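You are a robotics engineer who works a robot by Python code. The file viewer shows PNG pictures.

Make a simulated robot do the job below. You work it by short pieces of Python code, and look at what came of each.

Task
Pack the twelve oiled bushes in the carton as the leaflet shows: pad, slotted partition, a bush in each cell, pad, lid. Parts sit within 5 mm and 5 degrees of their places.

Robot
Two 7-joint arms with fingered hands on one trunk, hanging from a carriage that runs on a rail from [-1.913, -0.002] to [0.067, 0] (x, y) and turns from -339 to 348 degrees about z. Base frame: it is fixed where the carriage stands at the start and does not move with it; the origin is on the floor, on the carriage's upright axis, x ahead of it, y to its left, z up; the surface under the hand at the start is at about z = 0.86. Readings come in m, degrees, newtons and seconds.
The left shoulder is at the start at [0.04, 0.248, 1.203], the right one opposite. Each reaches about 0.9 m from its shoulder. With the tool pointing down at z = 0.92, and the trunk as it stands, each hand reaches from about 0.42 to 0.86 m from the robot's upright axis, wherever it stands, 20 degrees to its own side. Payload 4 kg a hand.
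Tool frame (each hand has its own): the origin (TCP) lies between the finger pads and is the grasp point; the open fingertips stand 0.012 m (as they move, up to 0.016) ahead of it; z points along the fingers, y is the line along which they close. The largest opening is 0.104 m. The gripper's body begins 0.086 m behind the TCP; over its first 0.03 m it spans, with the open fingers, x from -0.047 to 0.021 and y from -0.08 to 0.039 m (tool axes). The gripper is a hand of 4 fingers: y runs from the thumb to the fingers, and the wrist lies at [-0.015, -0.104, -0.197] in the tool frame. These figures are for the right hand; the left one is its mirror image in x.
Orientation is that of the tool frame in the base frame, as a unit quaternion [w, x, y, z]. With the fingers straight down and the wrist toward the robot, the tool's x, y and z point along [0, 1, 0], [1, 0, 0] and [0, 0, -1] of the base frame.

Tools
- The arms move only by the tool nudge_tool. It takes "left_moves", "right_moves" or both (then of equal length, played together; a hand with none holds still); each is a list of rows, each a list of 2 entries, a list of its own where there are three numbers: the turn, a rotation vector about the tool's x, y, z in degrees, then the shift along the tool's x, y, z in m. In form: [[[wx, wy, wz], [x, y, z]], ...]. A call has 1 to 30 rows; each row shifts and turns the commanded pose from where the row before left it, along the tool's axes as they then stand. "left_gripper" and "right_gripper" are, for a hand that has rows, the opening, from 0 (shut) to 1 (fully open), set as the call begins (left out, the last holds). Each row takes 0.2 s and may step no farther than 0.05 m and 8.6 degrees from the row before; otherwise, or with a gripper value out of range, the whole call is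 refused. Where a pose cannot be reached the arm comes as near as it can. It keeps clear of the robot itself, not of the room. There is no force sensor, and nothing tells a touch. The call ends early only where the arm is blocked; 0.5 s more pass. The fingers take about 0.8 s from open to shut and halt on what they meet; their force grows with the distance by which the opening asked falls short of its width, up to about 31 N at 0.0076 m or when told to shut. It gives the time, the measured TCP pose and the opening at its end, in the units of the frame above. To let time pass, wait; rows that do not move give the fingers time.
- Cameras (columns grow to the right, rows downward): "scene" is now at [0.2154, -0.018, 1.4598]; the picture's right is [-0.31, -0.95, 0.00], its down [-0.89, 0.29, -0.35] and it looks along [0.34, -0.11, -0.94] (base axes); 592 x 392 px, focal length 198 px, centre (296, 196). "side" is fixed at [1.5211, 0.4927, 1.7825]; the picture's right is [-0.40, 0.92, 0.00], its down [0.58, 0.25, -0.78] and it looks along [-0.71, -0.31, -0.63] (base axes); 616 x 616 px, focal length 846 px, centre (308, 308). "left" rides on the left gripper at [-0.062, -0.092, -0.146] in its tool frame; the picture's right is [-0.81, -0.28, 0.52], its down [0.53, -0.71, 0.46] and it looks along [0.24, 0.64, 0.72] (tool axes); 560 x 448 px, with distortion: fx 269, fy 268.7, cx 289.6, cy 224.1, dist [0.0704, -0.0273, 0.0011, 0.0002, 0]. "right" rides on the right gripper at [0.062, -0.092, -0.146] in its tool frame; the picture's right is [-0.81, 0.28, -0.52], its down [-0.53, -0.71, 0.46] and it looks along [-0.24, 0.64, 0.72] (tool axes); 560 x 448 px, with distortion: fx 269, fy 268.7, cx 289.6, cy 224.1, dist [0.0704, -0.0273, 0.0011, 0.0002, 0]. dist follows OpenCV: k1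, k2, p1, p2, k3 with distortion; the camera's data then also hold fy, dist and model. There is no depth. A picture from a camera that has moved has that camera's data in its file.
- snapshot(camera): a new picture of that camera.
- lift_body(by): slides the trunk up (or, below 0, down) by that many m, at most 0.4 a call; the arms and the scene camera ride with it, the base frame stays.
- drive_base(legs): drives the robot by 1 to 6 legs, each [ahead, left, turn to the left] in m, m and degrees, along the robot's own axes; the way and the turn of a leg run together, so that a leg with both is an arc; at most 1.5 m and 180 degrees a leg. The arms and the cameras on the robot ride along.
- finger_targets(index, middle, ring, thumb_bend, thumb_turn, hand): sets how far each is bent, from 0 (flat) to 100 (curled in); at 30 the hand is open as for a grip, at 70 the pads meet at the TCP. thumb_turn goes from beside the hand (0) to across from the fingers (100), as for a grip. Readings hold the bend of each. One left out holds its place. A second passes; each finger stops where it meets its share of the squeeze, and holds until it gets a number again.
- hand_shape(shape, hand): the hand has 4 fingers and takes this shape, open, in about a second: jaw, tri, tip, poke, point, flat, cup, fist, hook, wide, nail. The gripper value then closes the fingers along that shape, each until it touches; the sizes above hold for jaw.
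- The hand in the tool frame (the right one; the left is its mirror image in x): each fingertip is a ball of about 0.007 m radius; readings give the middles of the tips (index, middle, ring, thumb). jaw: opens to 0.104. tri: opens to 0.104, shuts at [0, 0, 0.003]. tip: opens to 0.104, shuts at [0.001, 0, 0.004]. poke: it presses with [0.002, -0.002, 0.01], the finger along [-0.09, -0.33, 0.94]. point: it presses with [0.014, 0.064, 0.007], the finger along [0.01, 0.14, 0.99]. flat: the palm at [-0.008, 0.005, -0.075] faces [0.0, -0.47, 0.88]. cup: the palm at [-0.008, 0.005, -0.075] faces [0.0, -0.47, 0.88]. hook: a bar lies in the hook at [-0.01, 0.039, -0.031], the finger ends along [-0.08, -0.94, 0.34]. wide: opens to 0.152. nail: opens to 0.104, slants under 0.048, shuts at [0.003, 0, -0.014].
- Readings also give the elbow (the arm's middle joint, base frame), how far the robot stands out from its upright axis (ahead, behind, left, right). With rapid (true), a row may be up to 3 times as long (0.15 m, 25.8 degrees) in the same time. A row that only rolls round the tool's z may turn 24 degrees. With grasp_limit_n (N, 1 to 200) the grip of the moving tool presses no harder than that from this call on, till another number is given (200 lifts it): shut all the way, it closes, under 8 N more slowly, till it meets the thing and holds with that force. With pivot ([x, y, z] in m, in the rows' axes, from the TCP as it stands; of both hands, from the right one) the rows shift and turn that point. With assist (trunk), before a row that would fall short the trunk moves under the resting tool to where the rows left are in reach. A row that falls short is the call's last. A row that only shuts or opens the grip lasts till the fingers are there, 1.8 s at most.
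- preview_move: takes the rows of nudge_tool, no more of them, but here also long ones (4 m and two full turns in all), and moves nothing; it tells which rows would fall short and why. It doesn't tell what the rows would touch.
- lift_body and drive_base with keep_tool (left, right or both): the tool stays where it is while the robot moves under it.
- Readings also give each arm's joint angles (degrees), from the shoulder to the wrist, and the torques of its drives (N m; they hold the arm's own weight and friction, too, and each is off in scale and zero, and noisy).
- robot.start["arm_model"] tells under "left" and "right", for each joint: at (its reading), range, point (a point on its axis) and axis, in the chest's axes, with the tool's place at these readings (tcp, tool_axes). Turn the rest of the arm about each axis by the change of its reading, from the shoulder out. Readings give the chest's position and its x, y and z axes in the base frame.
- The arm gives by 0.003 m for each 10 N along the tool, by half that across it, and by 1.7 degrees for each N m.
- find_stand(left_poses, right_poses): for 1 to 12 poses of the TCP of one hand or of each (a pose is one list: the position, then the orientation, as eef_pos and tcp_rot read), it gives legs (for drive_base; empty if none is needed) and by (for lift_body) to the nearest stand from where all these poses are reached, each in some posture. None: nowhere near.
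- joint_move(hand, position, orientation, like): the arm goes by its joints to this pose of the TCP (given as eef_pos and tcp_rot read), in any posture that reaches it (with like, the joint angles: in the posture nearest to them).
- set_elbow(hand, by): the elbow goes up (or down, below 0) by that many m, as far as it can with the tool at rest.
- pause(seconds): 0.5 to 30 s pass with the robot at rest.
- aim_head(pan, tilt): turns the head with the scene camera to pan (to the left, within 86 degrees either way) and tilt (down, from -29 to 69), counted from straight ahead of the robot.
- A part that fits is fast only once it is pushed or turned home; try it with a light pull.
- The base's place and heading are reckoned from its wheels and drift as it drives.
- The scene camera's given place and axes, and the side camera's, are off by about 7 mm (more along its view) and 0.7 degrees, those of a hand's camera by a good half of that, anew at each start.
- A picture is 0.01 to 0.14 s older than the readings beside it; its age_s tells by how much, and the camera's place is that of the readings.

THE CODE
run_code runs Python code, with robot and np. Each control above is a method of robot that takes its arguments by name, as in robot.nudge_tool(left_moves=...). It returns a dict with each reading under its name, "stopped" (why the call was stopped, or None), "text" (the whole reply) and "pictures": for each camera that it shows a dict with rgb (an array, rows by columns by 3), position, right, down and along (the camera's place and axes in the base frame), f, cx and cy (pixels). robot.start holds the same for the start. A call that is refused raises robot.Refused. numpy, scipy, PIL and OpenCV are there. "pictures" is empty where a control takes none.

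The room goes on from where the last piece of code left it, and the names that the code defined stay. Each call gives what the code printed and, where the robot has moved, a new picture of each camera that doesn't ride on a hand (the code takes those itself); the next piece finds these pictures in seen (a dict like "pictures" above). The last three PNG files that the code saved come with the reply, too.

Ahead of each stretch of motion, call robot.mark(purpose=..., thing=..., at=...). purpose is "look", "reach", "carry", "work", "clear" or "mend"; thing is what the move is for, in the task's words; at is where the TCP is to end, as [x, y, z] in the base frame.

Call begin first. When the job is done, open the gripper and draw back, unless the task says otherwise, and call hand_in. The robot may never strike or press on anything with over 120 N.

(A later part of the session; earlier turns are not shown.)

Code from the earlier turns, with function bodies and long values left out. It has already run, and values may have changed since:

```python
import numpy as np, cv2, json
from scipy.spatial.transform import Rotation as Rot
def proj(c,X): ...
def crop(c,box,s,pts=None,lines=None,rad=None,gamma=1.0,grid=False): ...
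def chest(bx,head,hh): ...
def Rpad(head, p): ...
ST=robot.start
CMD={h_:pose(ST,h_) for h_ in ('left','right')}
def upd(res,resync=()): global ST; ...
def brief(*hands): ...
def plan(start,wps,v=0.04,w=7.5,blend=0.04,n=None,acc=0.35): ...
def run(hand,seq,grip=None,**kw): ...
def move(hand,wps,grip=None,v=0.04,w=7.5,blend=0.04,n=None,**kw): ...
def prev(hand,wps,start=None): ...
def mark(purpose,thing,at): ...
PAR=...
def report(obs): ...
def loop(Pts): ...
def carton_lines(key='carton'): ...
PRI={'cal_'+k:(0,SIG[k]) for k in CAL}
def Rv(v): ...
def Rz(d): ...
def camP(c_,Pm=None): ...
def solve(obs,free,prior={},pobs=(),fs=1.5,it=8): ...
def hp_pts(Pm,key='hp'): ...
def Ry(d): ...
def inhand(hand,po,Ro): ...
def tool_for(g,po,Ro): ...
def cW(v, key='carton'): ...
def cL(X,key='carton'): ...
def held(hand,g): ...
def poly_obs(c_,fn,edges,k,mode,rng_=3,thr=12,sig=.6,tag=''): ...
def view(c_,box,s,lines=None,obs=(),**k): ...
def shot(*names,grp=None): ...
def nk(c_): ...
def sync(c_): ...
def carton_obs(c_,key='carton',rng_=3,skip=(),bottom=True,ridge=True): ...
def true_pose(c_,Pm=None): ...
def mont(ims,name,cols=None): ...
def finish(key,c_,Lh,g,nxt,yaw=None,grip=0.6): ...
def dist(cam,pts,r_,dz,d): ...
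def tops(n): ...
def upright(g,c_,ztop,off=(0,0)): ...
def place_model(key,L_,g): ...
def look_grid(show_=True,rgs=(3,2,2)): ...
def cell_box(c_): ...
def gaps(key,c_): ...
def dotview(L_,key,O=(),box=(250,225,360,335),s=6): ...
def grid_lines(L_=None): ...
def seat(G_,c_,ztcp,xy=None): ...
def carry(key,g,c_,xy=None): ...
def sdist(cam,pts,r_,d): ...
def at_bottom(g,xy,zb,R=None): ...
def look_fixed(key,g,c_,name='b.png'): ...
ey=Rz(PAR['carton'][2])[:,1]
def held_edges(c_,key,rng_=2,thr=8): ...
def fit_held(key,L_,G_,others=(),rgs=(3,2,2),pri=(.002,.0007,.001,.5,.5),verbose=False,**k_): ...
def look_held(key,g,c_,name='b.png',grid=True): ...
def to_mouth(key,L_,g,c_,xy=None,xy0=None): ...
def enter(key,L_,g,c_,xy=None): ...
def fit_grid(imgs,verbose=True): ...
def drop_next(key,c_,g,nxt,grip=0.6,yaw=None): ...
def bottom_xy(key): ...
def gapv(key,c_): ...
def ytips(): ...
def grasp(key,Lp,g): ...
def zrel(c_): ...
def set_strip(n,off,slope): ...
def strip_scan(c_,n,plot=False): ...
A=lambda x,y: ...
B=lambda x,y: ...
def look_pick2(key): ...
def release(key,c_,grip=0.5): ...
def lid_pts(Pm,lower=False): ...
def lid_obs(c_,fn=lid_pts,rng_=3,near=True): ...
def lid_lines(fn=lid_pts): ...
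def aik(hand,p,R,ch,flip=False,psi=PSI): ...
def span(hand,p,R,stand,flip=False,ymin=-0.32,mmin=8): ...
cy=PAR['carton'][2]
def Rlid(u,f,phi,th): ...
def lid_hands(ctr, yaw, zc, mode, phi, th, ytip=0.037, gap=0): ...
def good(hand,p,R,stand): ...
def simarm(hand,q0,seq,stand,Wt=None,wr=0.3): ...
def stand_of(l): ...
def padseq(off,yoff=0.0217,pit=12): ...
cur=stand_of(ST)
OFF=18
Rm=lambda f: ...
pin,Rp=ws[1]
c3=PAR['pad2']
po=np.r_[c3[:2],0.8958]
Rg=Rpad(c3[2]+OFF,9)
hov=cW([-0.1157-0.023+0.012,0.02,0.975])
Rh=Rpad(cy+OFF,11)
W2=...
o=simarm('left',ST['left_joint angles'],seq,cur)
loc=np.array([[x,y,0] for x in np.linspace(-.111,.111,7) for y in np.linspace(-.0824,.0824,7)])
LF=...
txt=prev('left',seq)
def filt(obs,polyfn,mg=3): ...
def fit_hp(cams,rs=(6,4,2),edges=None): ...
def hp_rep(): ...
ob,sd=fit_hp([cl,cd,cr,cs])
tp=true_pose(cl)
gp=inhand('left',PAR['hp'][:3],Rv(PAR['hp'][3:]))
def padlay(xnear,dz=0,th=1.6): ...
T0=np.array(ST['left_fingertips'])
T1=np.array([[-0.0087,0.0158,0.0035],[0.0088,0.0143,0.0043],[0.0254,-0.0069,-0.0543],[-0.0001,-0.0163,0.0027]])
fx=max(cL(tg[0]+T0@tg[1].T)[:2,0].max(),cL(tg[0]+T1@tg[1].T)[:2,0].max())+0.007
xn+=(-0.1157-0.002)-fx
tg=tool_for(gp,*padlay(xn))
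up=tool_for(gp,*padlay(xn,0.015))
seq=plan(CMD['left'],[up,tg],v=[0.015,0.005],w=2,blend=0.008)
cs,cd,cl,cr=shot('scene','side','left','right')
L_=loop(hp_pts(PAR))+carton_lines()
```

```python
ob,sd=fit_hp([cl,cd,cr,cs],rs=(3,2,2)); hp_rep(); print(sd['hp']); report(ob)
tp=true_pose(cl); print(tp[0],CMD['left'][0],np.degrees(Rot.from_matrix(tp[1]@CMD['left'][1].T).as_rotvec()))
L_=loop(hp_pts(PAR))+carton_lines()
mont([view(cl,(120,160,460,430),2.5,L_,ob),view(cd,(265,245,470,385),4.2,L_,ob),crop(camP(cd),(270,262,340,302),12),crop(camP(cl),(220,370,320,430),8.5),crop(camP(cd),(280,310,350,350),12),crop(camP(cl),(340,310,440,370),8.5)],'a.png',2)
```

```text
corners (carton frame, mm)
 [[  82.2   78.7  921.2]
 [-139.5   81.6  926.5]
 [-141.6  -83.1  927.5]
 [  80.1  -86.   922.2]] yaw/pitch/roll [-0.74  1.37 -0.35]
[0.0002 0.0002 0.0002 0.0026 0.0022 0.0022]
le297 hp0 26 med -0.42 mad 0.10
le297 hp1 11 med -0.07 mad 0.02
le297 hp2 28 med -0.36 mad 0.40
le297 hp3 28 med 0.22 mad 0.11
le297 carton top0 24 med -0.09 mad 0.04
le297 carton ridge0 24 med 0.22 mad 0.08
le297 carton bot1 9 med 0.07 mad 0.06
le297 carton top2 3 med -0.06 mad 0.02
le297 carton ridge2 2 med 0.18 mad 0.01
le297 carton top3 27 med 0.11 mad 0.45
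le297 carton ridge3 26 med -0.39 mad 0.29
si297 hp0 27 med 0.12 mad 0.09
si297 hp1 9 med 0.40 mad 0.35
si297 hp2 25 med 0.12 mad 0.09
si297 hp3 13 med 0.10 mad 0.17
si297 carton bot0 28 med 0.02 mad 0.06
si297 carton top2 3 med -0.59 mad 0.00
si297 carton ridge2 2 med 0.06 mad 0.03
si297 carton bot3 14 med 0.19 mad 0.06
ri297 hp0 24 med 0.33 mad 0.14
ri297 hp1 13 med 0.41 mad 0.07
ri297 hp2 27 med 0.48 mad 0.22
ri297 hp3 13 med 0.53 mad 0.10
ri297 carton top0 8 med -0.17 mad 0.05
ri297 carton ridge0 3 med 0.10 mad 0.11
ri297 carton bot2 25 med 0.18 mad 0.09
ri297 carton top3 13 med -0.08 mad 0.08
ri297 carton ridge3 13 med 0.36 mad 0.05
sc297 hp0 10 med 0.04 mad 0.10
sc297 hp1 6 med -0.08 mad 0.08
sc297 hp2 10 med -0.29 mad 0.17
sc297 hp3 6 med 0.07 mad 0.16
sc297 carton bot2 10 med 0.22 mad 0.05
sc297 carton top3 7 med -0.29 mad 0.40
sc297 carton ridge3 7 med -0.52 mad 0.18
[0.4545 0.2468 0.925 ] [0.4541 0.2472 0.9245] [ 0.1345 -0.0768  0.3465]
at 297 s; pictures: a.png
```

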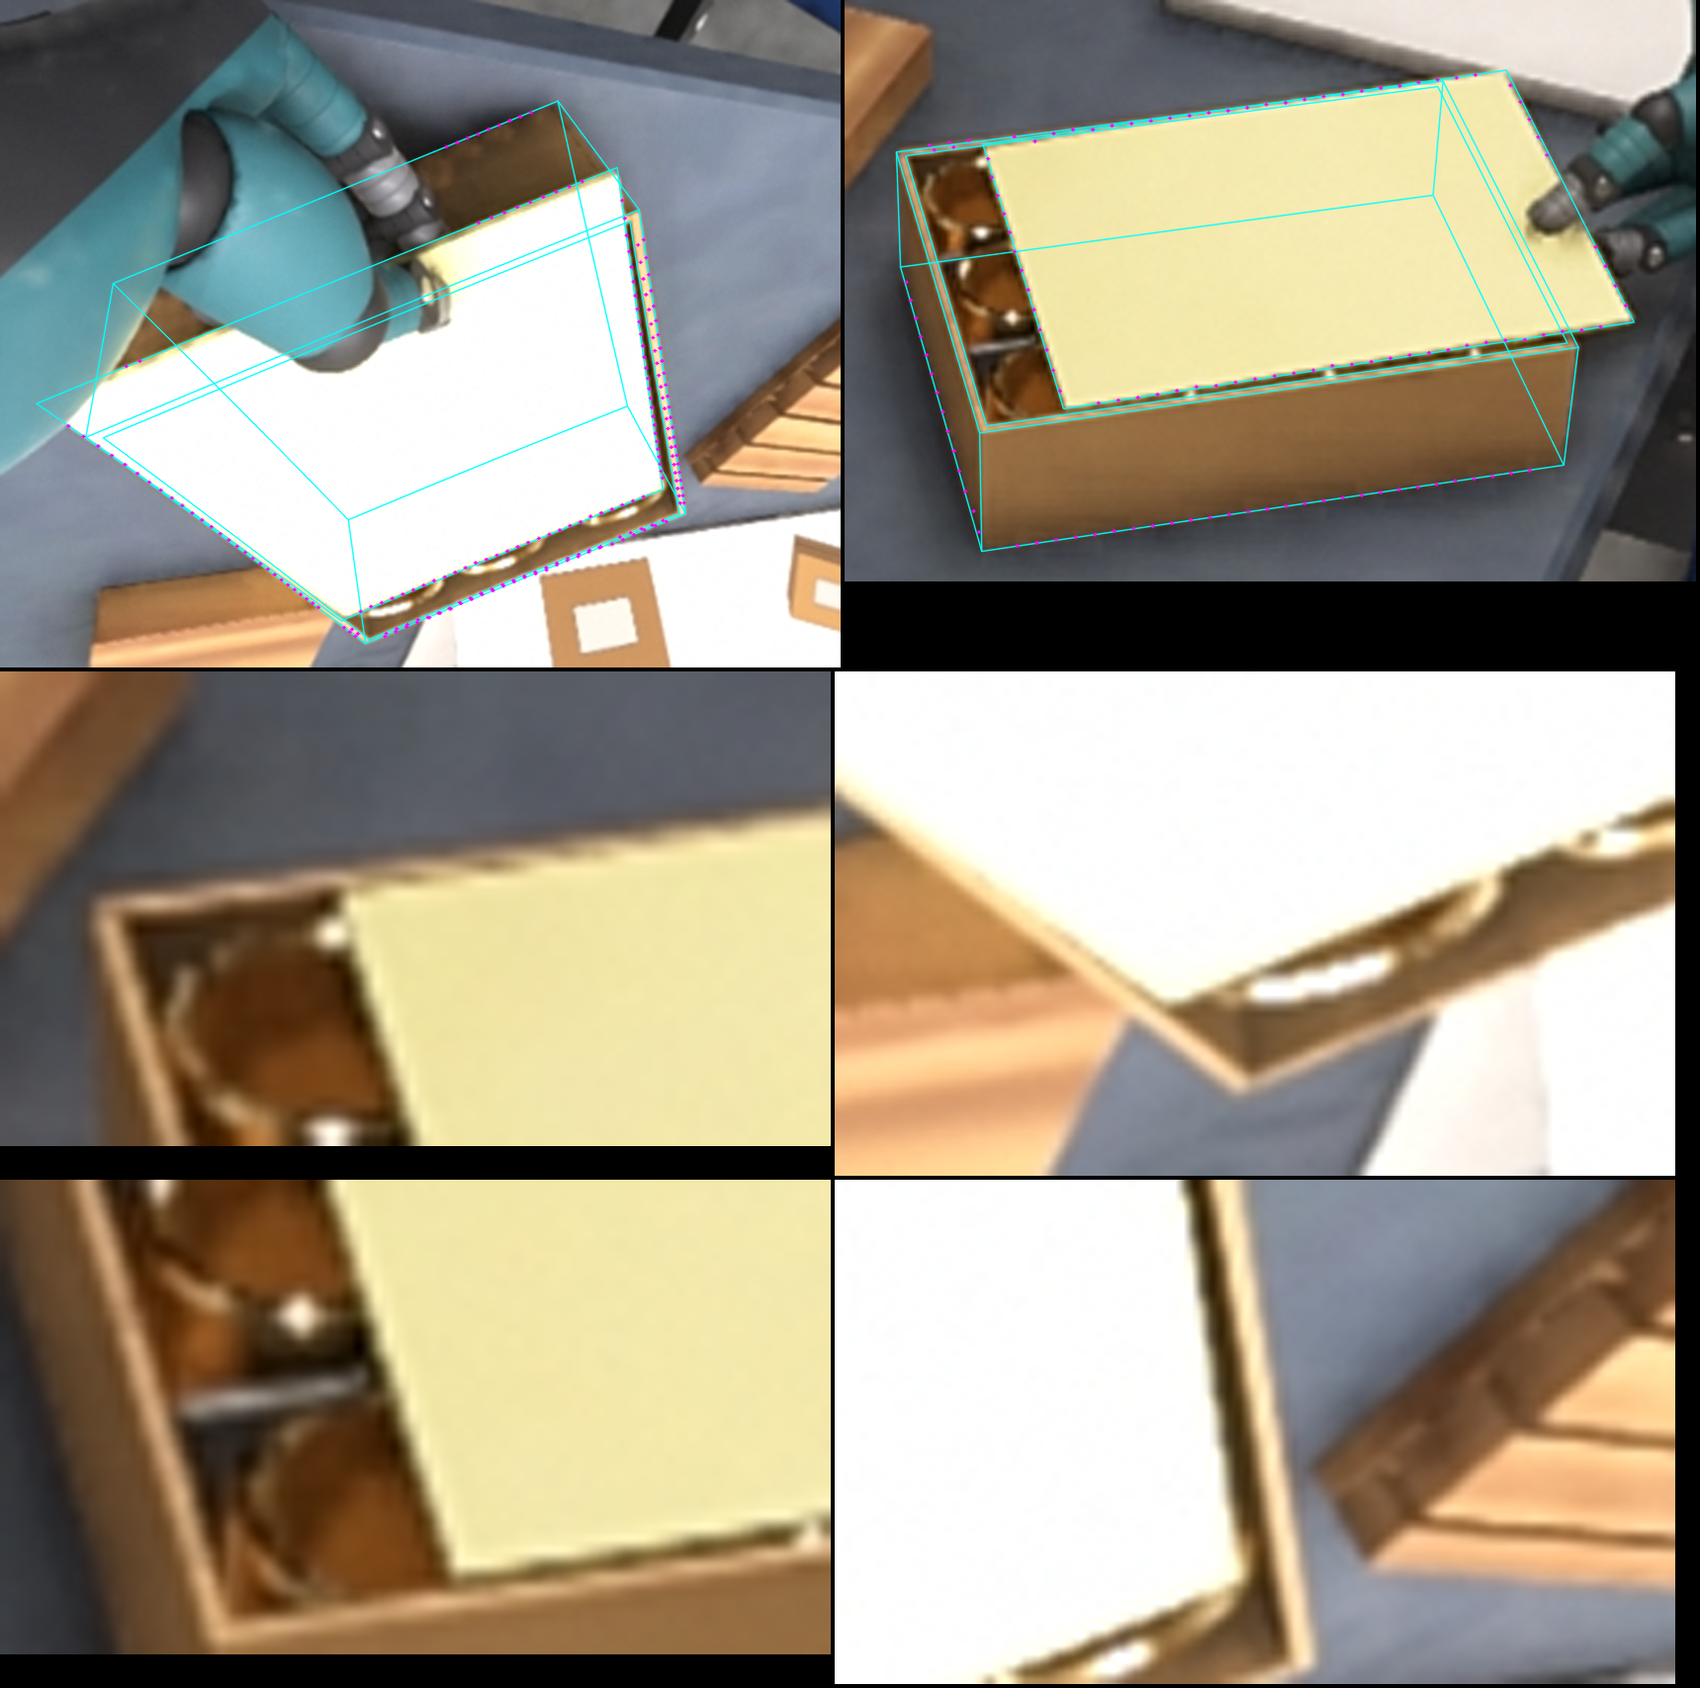

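```python
p,R=CMD['left']
tg=(p+ey*0.0004+[0,0,-0.0006],Rz(0.6)@R)
mark('carry','pad',tg[0]); move('left',[tg],n=2)
p,R=CMD['left']
tm=cL(p+R@T1[1]); print('middle tip when open',np.round(tm*1000,1))
d=np.array([-0.1535,0.001,0.9262])-tm; dW=Rz(cy)@d
pp=p+dW
mark('reach','pad',pp)
res=robot.nudge_tool(left_moves=[[[0,0,0],[0,0,0]]],left_gripper=0.16); upd(res)
move('left',[(p+Rz(cy)@[d[0]*0.85,d[1]*0.6,0.002],R),(pp,R)],v=0.014,blend=0.008); brief('left')
cs,cd,cl,cr=shot('scene','side','left','right')
mont([view(cl,(120,160,460,430),2.5),view(cd,(265,225,490,385),3.8),view(cr,(0,240,180,360),4.8),view(cs,(125,195,225,285),7)],'a.png',2)
```

```text
middle tip when open [-124.7   14.1  908.6]
t 301.1 base [-0.1505, -0.0021, -29.0] chest [-0.149, 0.0003, 1.525] out [0.592, 0.094, 0.614, 0.318]
left [0.4269 0.2651 0.9427] err mm [-0.   1.9  1.2] deg [ 0.23 -0.03  0.06] w 0.0193 q [34.8, 72.0, -110.1, 83.8, -71.1, -30.1, -24.2] el [0.2078, 0.4271, 1.4136]
   tips [[-0.0086, 0.0149, 0.0034], [0.0076, 0.016, 0.0028], [0.0254, -0.0069, -0.056], [0.0002, -0.0156, 0.0015]] [63.0, 64.0, 95.0, 62.0, 100.0]
at 301 s; pictures: scene, side, a.png
```

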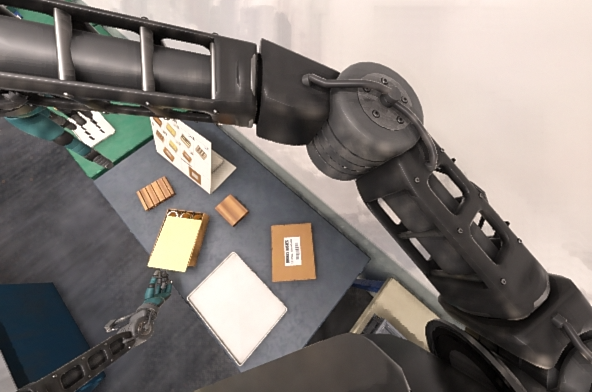

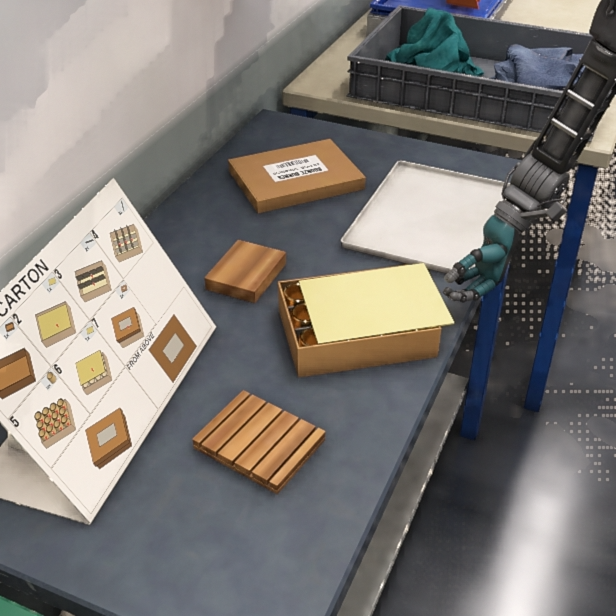

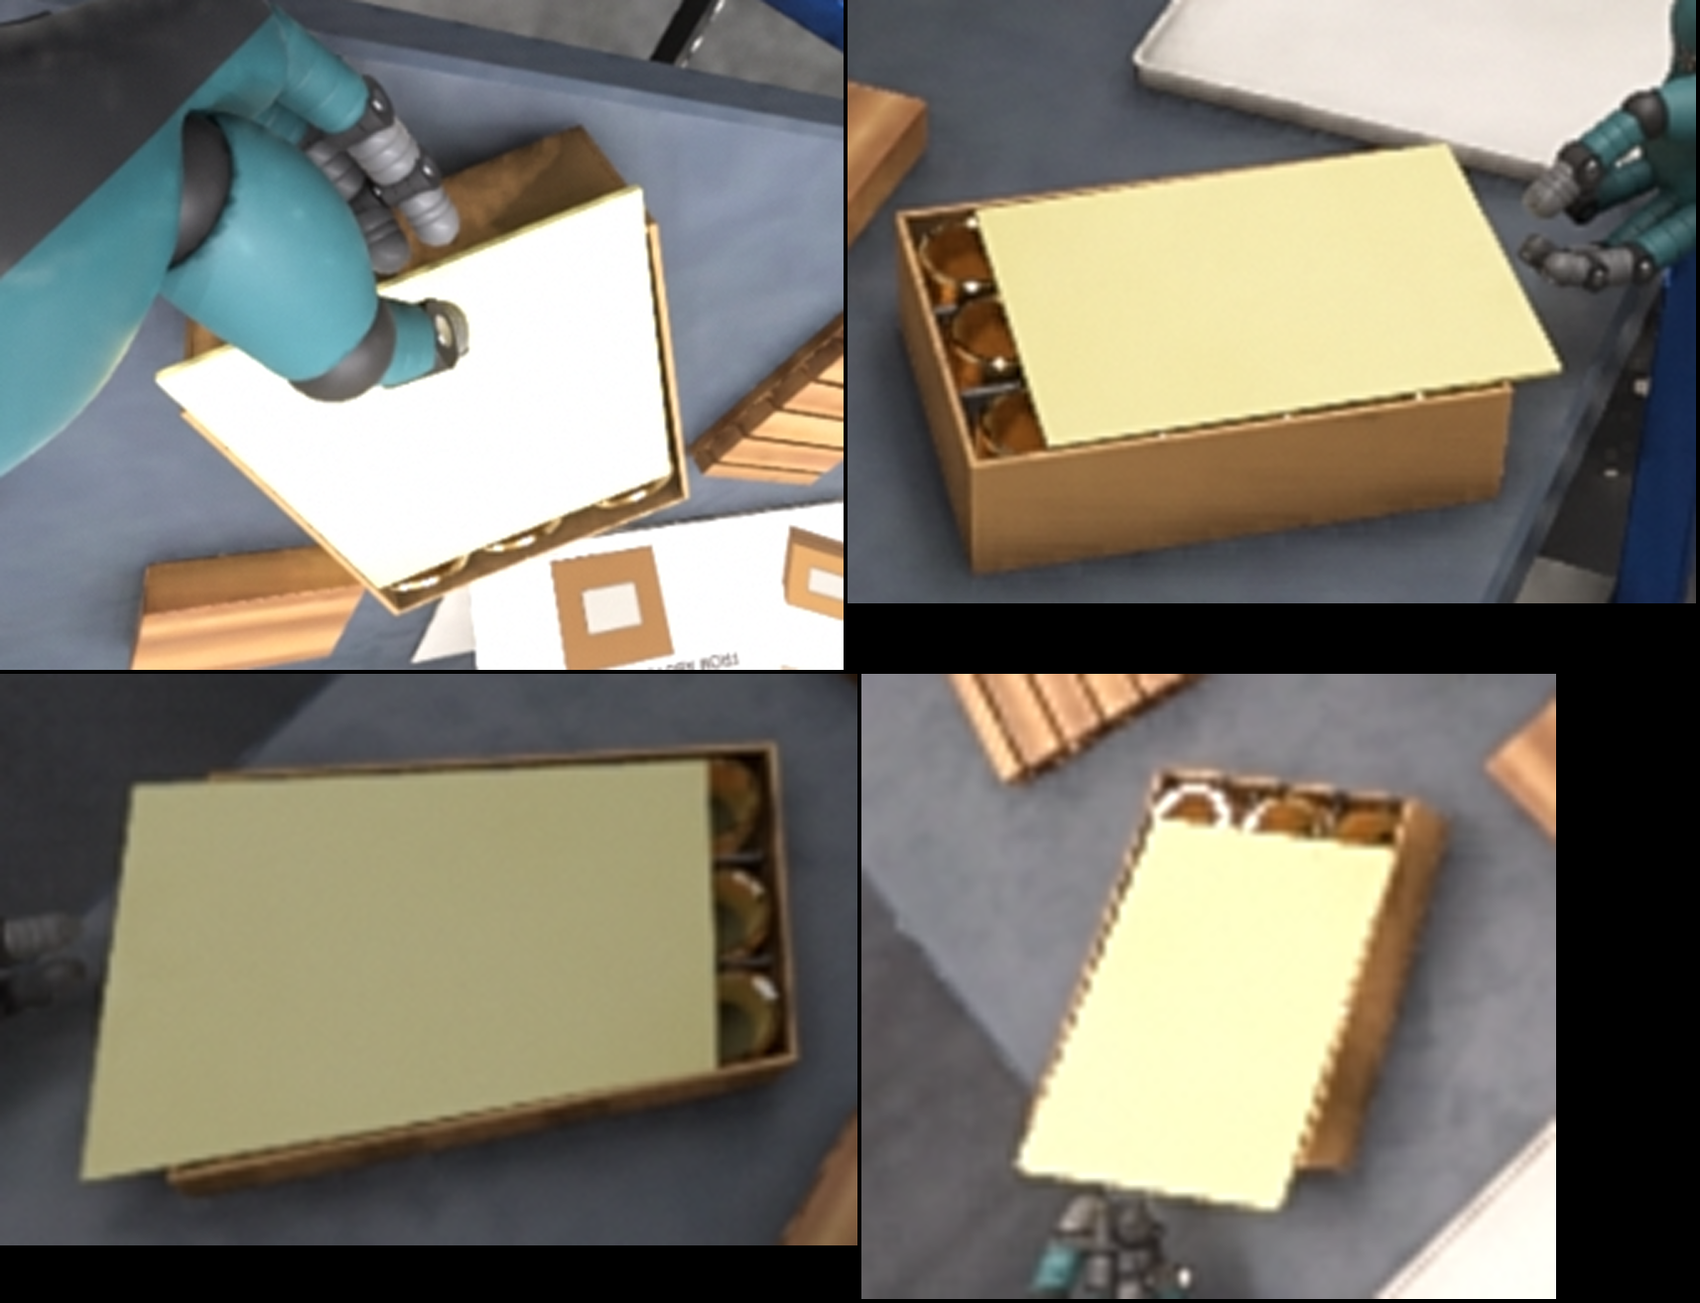

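```python
po_,Ro_=padlay(-0.1405,0,1.4); PAR['hp']=np.r_[po_,Rot.from_matrix(Ro_).as_rotvec()]
ob,sd=fit_hp([cl,cd,cr,cs],rs=(3,2,2),edges={'left':[0,3]}); hp_rep(); report(ob)
tp=true_pose(cl); print(tp[0],CMD['left'][0],np.degrees(Rot.from_matrix(tp[1]@CMD['left'][1].T).as_rotvec()))
T2=np.array(ST['left_fingertips']); TW=tp[0]+T2@tp[1].T; print(np.round(cL(TW)*1000,1))
L_=loop(hp_pts(PAR))+carton_lines()
mont([view(cl,(170,170,450,420),3,L_,ob,pts=TW,rad=0.007),view(cd,(400,250,490,330),9,L_,pts=TW,rad=0.007),view(cr,(0,250,70,350),8,L_,pts=TW,rad=0.007),view(cd,(265,245,470,385),4.2,L_,ob)],'a.png',2)
```

```text
corners (carton frame, mm)
 [[  82.3   79.   921.3]
 [-139.4   82.   925.6]
 [-141.6  -82.7  925.6]
 [  80.1  -85.7  921.3]] yaw/pitch/roll [-0.78  1.12 -0.  ]
le301 hp0 23 med -0.18 mad 0.11
le301 hp3 25 med 0.03 mad 0.08
le301 carton top0 22 med 0.09 mad 0.05
le301 carton ridge0 22 med 0.29 mad 0.05
le301 carton bot1 10 med -0.02 mad 0.10
le301 carton top2 2 med -0.09 mad 0.01
le301 carton ridge2 2 med 0.18 mad 0.02
le301 carton top3 25 med 0.01 mad 0.35
le301 carton ridge3 25 med -0.38 mad 0.24
si301 hp0 27 med 0.15 mad 0.05
si301 hp1 13 med 0.21 mad 0.04
si301 hp2 25 med -0.29 mad 0.09
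si301 hp3 12 med 0.20 mad 0.08
si301 carton bot0 28 med 0.02 mad 0.07
si301 carton top2 3 med -0.54 mad 0.00
si301 carton ridge2 2 med 0.05 mad 0.03
si301 carton bot3 14 med 0.17 mad 0.04
ri301 hp0 24 med 0.37 mad 0.13
ri301 hp1 16 med 0.42 mad 0.06
ri301 hp2 27 med 0.66 mad 0.16
ri301 hp3 13 med 0.55 mad 0.05
ri301 carton top0 7 med -0.17 mad 0.08
ri301 carton ridge0 2 med 0.12 mad 0.07
ri301 carton bot2 25 med 0.12 mad 0.09
ri301 carton top3 13 med -0.09 mad 0.06
ri301 carton ridge3 13 med 0.31 mad 0.07
sc301 hp0 10 med 0.10 mad 0.06
sc301 hp1 7 med -0.07 mad 0.06
sc301 hp2 10 med -0.24 mad 0.17
sc301 hp3 6 med 0.11 mad 0.10
sc301 carton bot2 10 med 0.18 mad 0.04
sc301 carton top3 7 med -0.31 mad 0.38
sc301 carton ridge3 7 med -0.38 mad 0.16
[0.4277 0.2628 0.9421] [0.4269 0.2632 0.9415] [ 0.1692 -0.0972  0.3391]
[[-158.9   17.8  927.4]
 [-154.8    2.2  925.5]
 [-200.8  -32.8  956.4]
 [-152.8    8.6  957.2]]
at 301 s; pictures: a.png
```

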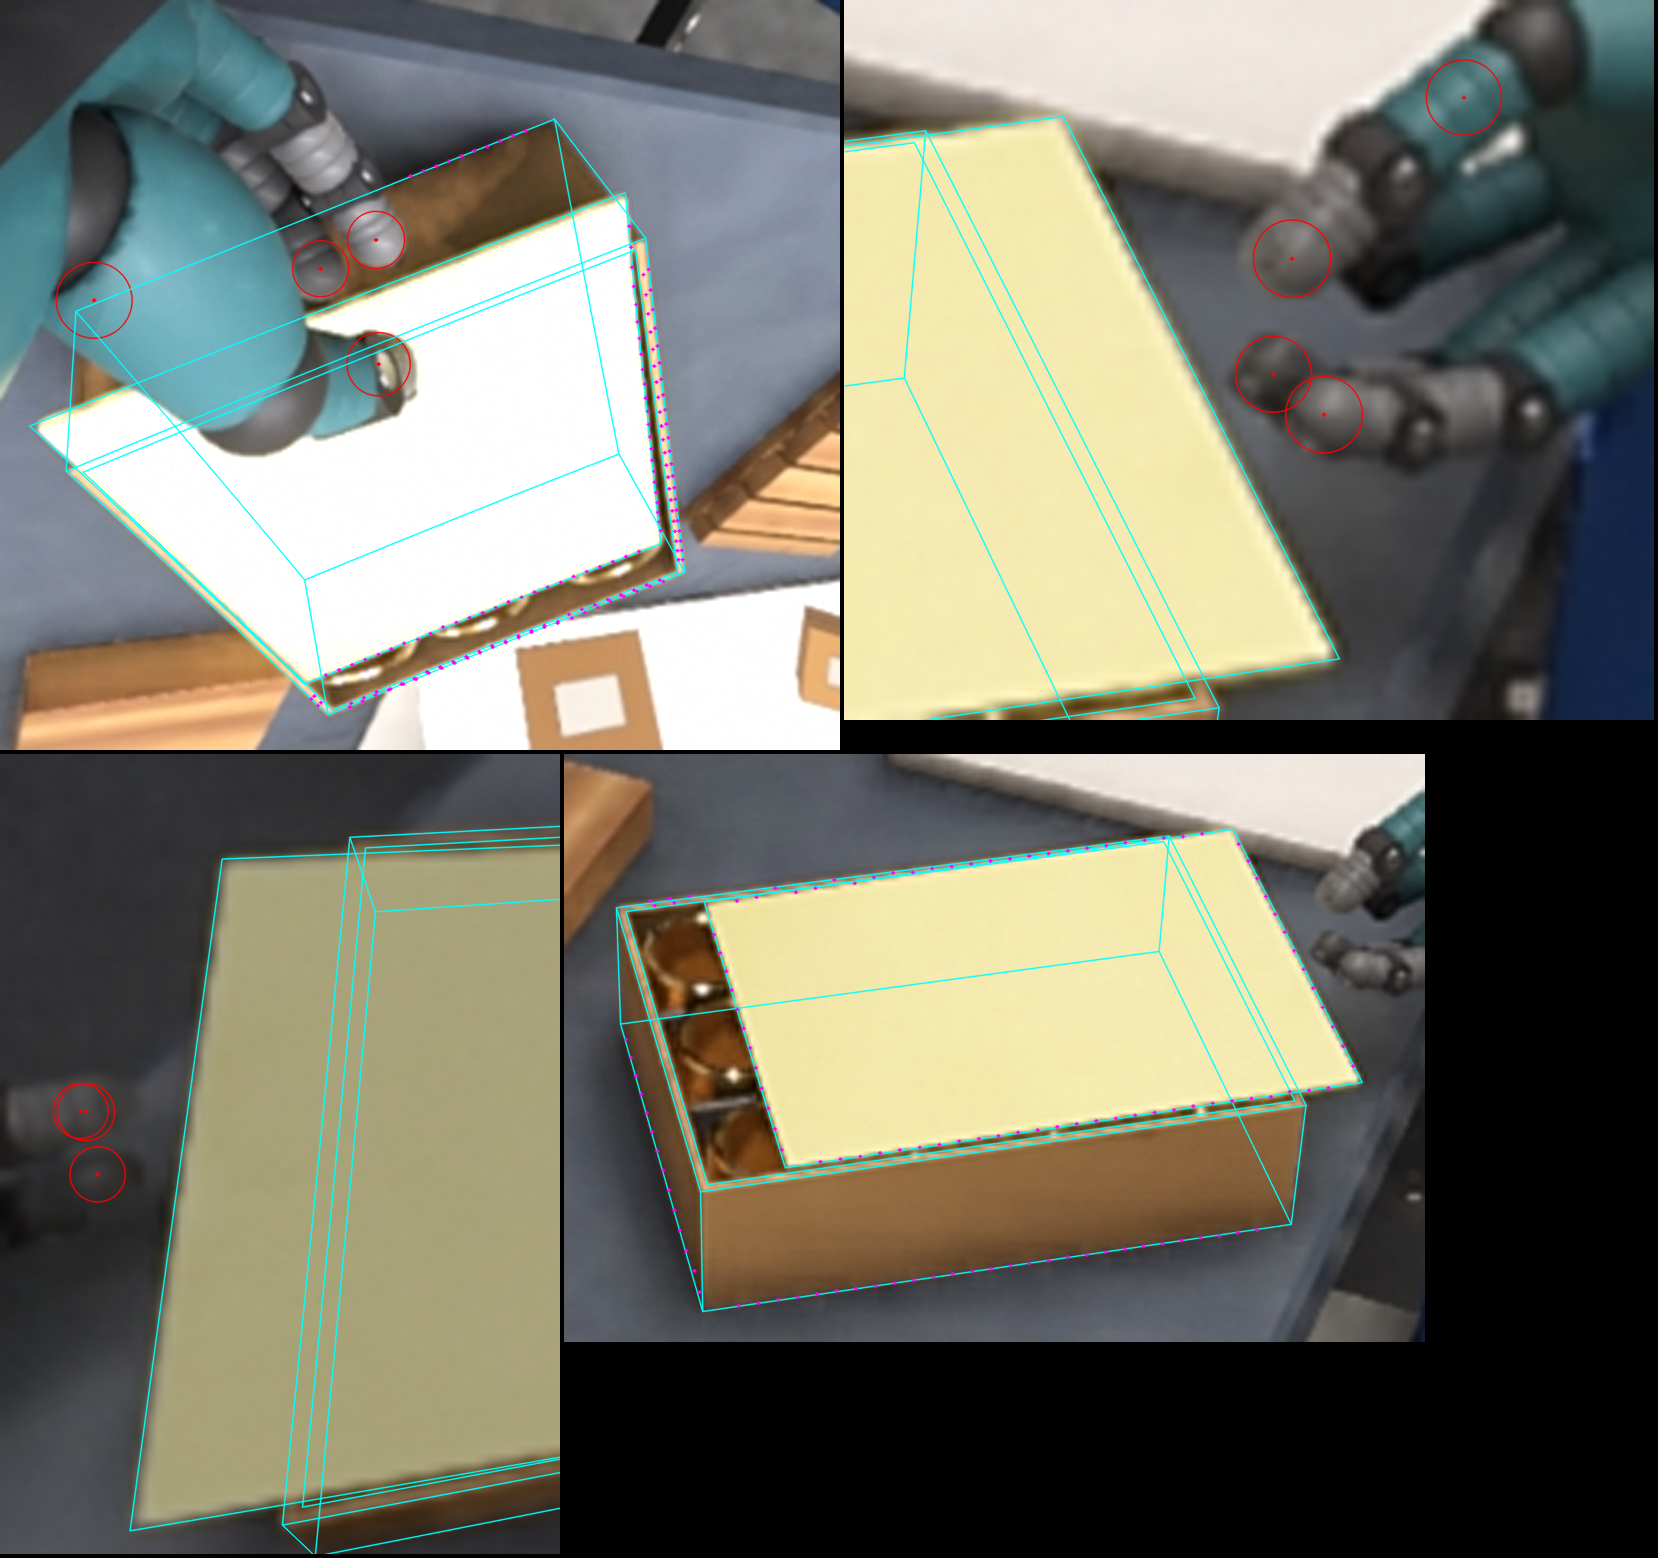

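```python
sync(cl); p,R=CMD['left']
at=lambda v:(cW(v)-R@T2[1],R)
W3=[at([-0.148,-0.001,0.9285]),at([-0.126,-0.001,0.9288]),at([-0.115,-0.001,0.9303])]
mark('work','pad',W3[-1][0]); move('left',W3,v=0.006,blend=0.004); brief('left')
cs,cd,cl,cr=shot('scene','side','left','right')
mont([view(cl,(120,160,460,430),2.5),view(cd,(265,225,490,385),3.8),view(cr,(0,240,180,360),4.8),view(cs,(125,195,225,285),7)],'a.png',2)
```

```text
t 303.1 base [-0.1506, -0.0021, -28.9] chest [-0.1484, 0.0001, 1.5234] out [0.592, 0.094, 0.611, 0.318]
left [0.4471 0.2311 0.946 ] err mm [-1.3  2.4 -1. ] deg [ 0.06  0.07 -0.28] w 0.0166 q [39.9, 70.2, -111.8, 84.8, -63.2, -27.7, -31.2] el [0.2219, 0.4183, 1.4132]
   tips [[-0.0086, 0.0149, 0.0034], [0.0082, 0.0152, 0.0029], [0.0254, -0.0069, -0.056], [-0.0001, -0.0174, 0.0031]] [63.0, 65.0, 95.0, 64.0, 100.0]
at 303 s; pictures: scene, side, a.png
```

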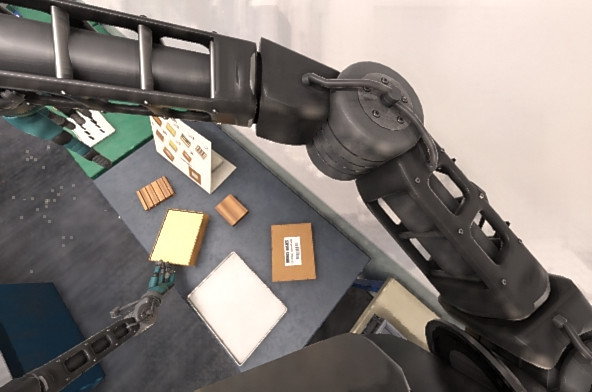

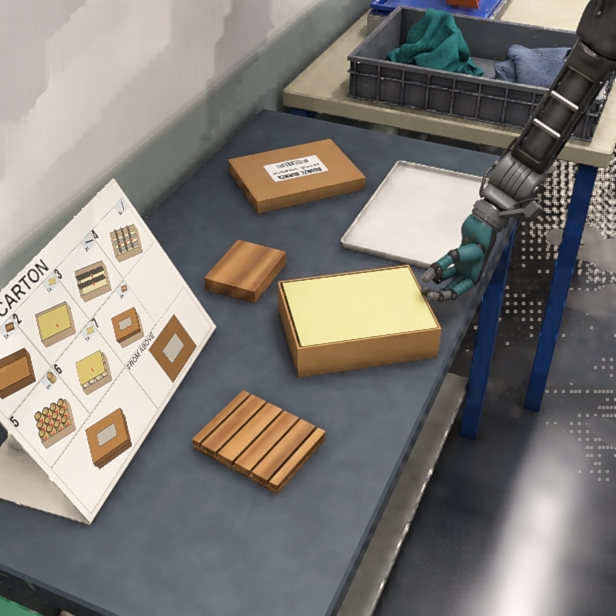

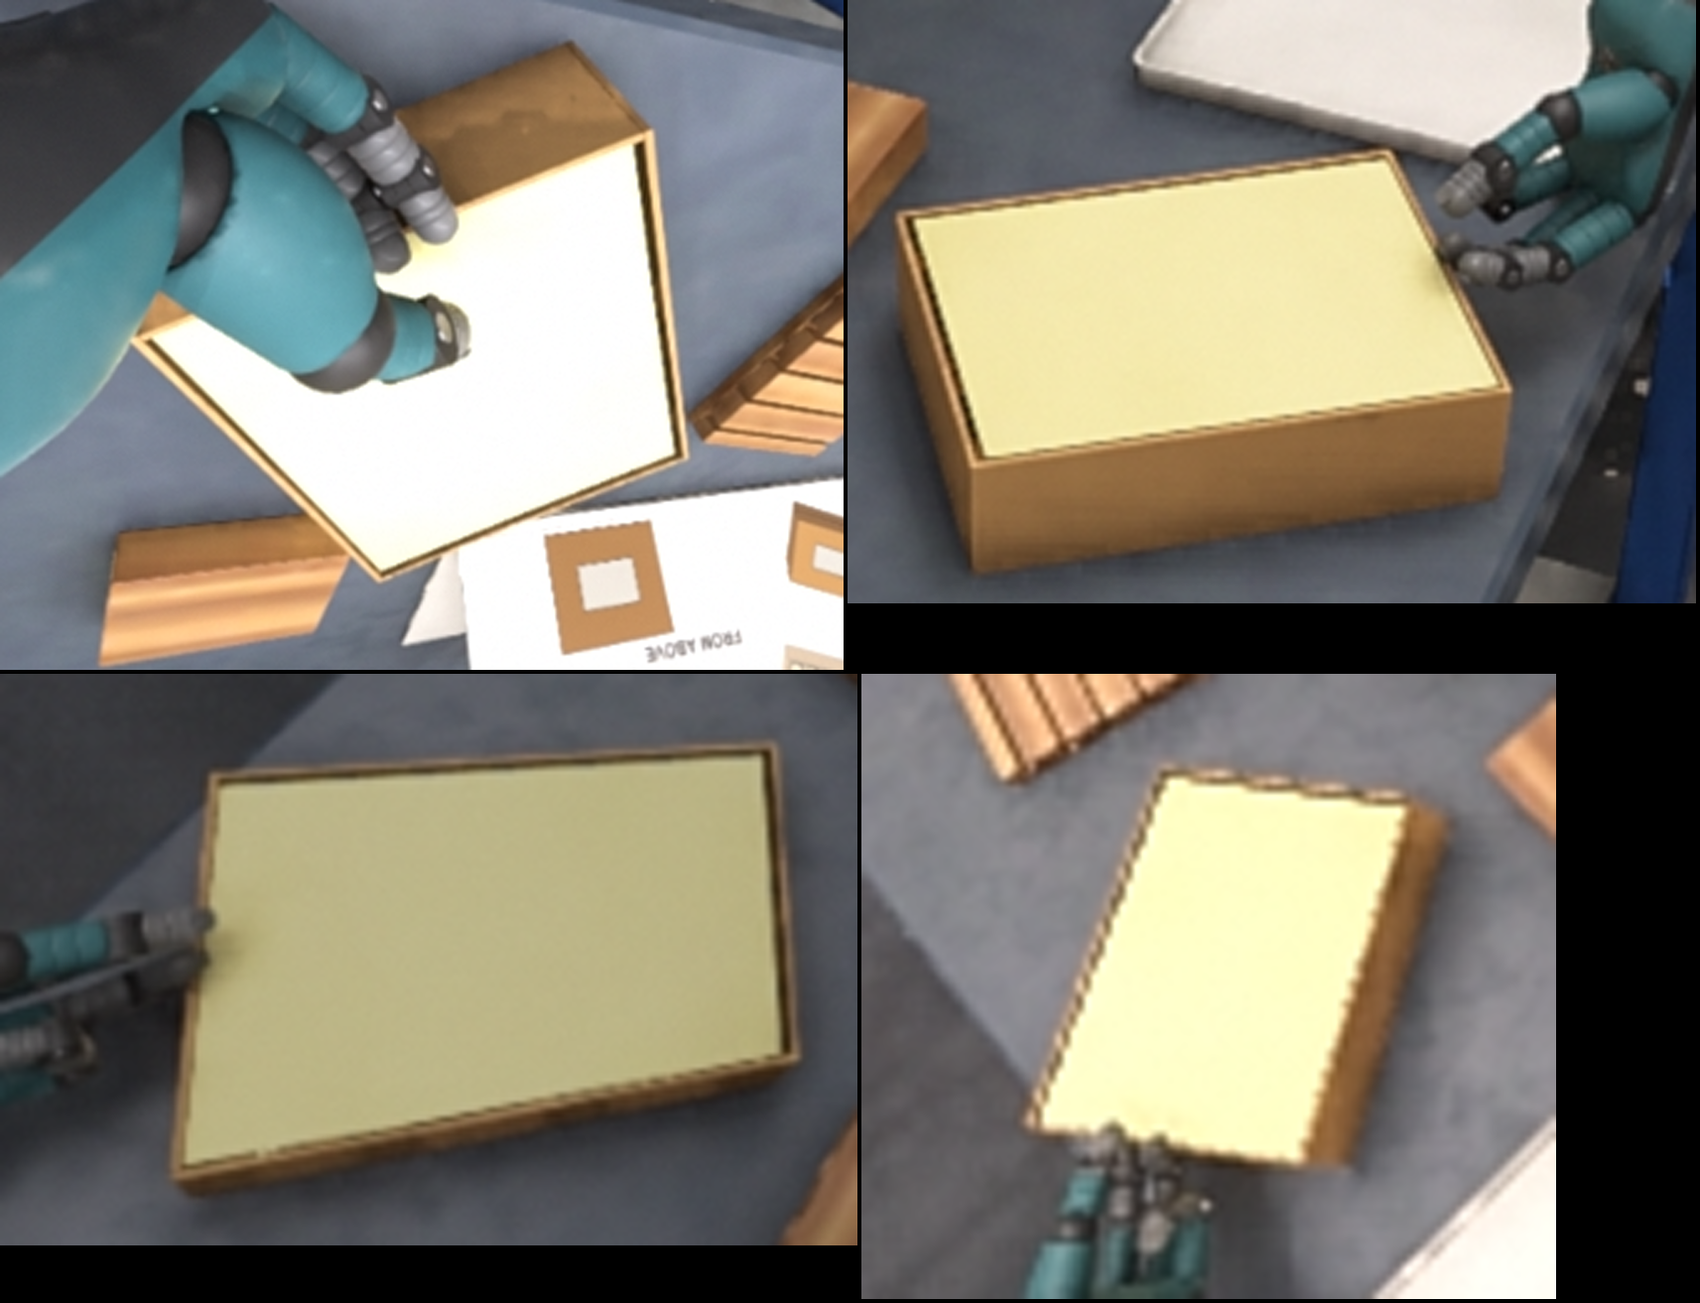

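```python
PAR['hp']=np.r_[cW([-0.001,-0.0015,0.9208]),0,0,np.radians(cy)]
mont([crop(camP(cd),(385,255,435,300),14),crop(camP(cd),(400,300,450,345),14),crop(camP(cl),(330,195,400,255),10),crop(camP(cl),(160,260,230,320),10),crop(camP(cr),(25,250,85,300),12),crop(camP(cr),(25,305,85,355),12)],'a.png',2)
```

```text
at 303 s; pictures: a.png
```

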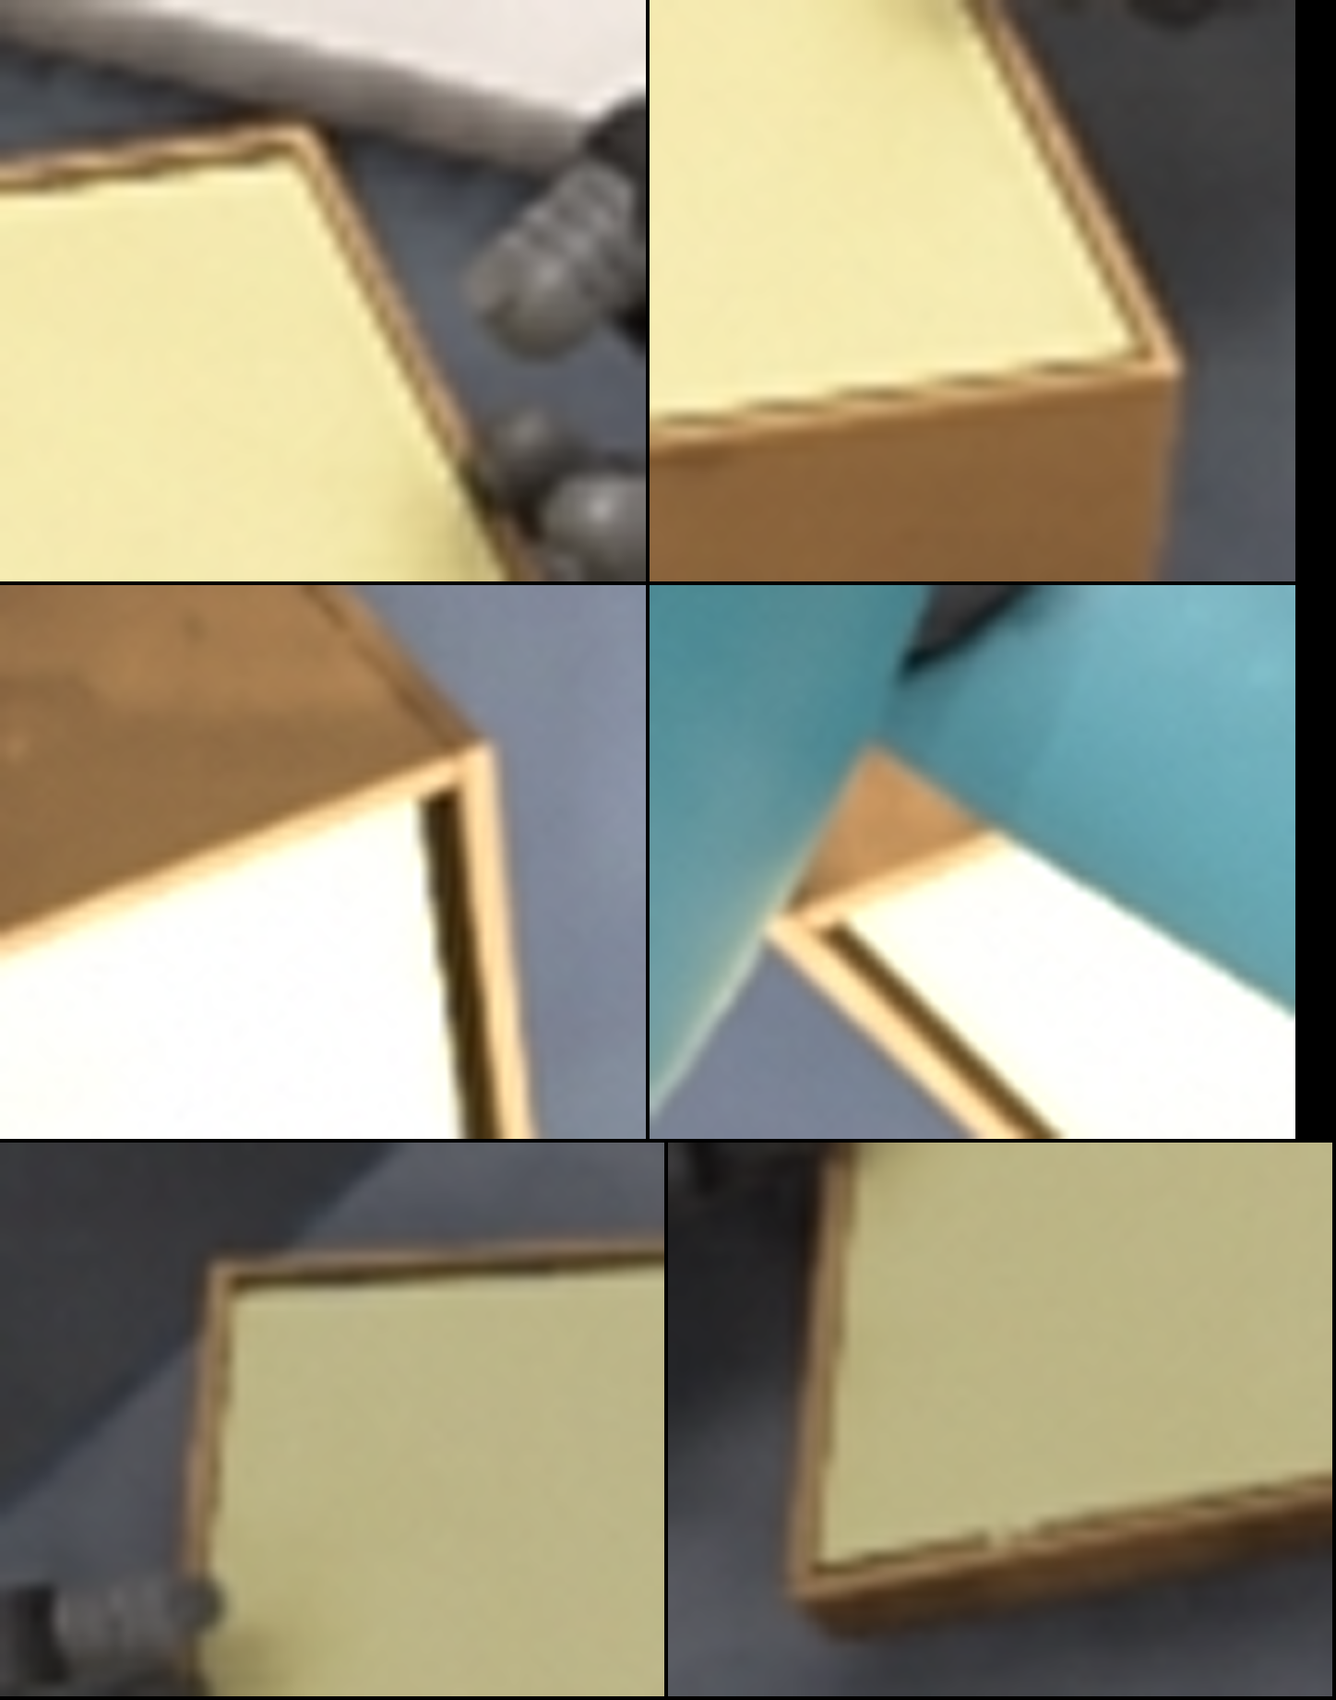

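```python
LC=np.r_[PAR['lid'][:2],0]; LY=PAR['lid'][2]; CC=np.r_[PAR['carton'][:2],0]
cur=stand_of(ST)
def opts(hand,p,R,stand,flip=False):
    r_=aik(hand,p,R,chest(*stand),flip=flip,psi=np.radians(np.arange(-180,180,4.)))
    if r_ is None: return None
    q,E,mg,W=r_; ok=(mg>10)&(E[:,1]>-0.31)&(E[:,2]>1.08)&(np.abs(q[:,5])>18)&(q[:,2]<40)&(q[:,2]>-125)
    return q[ok],E[ok],W
def desc(o):
    if o is None: return 'out'
    q,E,W=o
    if len(q)==0: return 'none'
    i=np.argsort(q[:,2]); return 'n%d W%s '%(len(q),np.round(W,2))+' | '.join('%s y%.2f'%(np.round(q[j]).astype(int),E[j,1]) for j in i[[0,len(i)//2,-1]])
for mode in 'LW':
  for phi in (28,45):
    H=lid_hands(LC,LY,0.879,mode,phi,0)
    for h_ in ('left','right'):
        print(mode,phi,'pick',h_,desc(opts(h_,*H[h_],cur)))
    print('   flip',desc(opts('right',*H['right'],cur,True)))
    H=lid_hands(CC,cy,0.915,mode,phi,0)
    for st in ((0.05,15,0.32),):
        for h_ in ('left','right'): print(mode,phi,'place',st,h_,desc(opts(h_,*H[h_],st)))
        print('   flip',desc(opts('right',*H['right'],st,True)))
```

```text
L 28 pick left n29 W[ 0.02 -0.11  1.12] [  50   10 -122   94   52  -63  -90] y0.11 | [   8   16  -74   94   19  -86 -123] y0.23 | [ -26  -10  -34   94  -19  -86 -162] y0.19
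L 28 pick right n10 W[ 0.16 -0.24  1.12] [ 10   9 -43  79   6 -76  56] y-0.30 | [  3  -2 -27  79  -7 -76  43] y-0.24 | [ -1 -12 -16  79 -17 -74  33] y-0.18
   flip none
L 28 place (0.05, 15, 0.32) left n17 W[0.44 0.2  1.16] [ 28  21 -62  80  33 -87 161] y0.38 | [ 12   7 -34  80   7 -93 143] y0.30 | [  4 -13 -10  80 -19 -91 123] y0.19
L 28 place (0.05, 15, 0.32) right n32 W[0.56 0.04 1.16] [  70   12 -125   63   79  -53  133] y-0.19 | [ 36  14 -62  63  31 -79 114] y-0.23 | [ 18 -12 -10  63 -17 -82  84] y-0.13
   flip n18 W[0.56 0.04 1.16] [  70   12 -125   63 -101   53  -47] y-0.19 | [  51   18  -89   63 -128   69  -55] y-0.23 | [  34   13  -58   63 -152   80  -68] y-0.22
L 45 pick left n29 W[-0.03 -0.06  1.12] [  42   13 -122  100   23  -70  -77] y0.14 | [  -3   20  -73  100   -4  -77 -119] y0.27 | [ -38   -7  -34  100  -29  -64 -161] y0.23
L 45 pick right n9 W[ 0.21 -0.29  1.12] [ 19   4 -37  65  21 -84  45] y-0.30 | [ 14  -3 -24  65   8 -86  37] y-0.26 | [ 11 -12 -11  65  -5 -86  29] y-0.22
   flip none
L 45 place (0.05, 15, 0.32) left n20 W[0.4  0.26 1.16] [ 26  33 -64  89  42 -67 160] y0.44 | [  4  13 -27  89  19 -81 136] y0.32 | [ -2 -12  -2  89  -5 -84 112] y0.19
L 45 place (0.05, 15, 0.32) right n34 W[ 0.6  -0.02  1.16] [  70   18 -124   60  102  -43  109] y-0.23 | [ 35  17 -53  60  46 -73  99] y-0.25 | [ 21 -12   4  60  -5 -84  71] y-0.13
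   flip n24 W[ 0.6  -0.02  1.16] [  70   18 -124   60  -78   43  -71] y-0.23 | [  44   22  -73   60 -118   66  -75] y-0.26 | [  26    8  -31   60 -152   80  -90] y-0.21
W 28 pick left n25 W[ 0.14 -0.11  1.12] [  43   23 -103   90   39  -73  161] y0.18 | [  7  17 -57  90   8 -86 131] y0.23 | [-15 -11 -22  90 -24 -82  99] y0.16
W 28 pick right n12 W[ 0.04 -0.21  1.12] [ -7  18 -44  99   3 -89 150] y-0.30 | [-18   3 -27  99 -13 -87 133] y-0.20 | [-24 -12 -15  99 -25 -83 119] y-0.12
   flip none
W 28 place (0.05, 15, 0.32) left n30 W[0.56 0.18 1.16] [  67    0 -125   43   87  -47   76] y0.30 | [ 45   3 -68  43  37 -65  64] y0.30 | [ 31 -13 -17  43  -8 -70  44] y0.22
W 28 place (0.05, 15, 0.32) right n24 W[0.45 0.1  1.16] [  68    7 -123   75   83  -56 -127] y-0.17 | [  38   13  -79   75   48  -82 -139] y-0.22 | [  14    0  -42   75   12  -94 -160] y-0.18
   flip n19 W[0.45 0.1  1.16] [  68    7 -123   75  -97   56   53] y-0.17 | [  46   14  -90   75 -123   76   46] y-0.22 | [  24    8  -58   75 -151   90   30] y-0.21
W 45 pick left n31 W[ 0.19 -0.05  1.12] [  58   28 -121   94   53  -44  161] y0.19 | [  8  26 -55  94  29 -72 125] y0.28 | [-16 -12 -10  94  -6 -81  84] y0.16
W 45 pick right n12 W[-0.01 -0.26  1.12] [-17  23 -34 105  14 -72 140] y-0.30 | [-25   5 -18 105   4 -75 122] y-0.20 | [-29 -11  -6 105  -5 -75 106] y-0.12
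   flip none
W 45 place (0.05, 15, 0.32) left out
W 45 place (0.05, 15, 0.32) right n24 W[0.39 0.06 1.16] [  66   15 -123   90   51  -52 -103] y-0.21 | [  30   21  -78   90   28  -73 -131] y-0.27 | [   2    5  -41   90    2  -81 -160] y-0.23
   flip n14 W[0.39 0.06 1.16] [  66   15 -123   90 -129   52   77] y-0.21 | [  46   22  -97   90 -141   65   61] y-0.26 | [  27   20  -74   90 -154   74   47] y-0.27
at 303 s; pictures: none, as the robot has not moved
```

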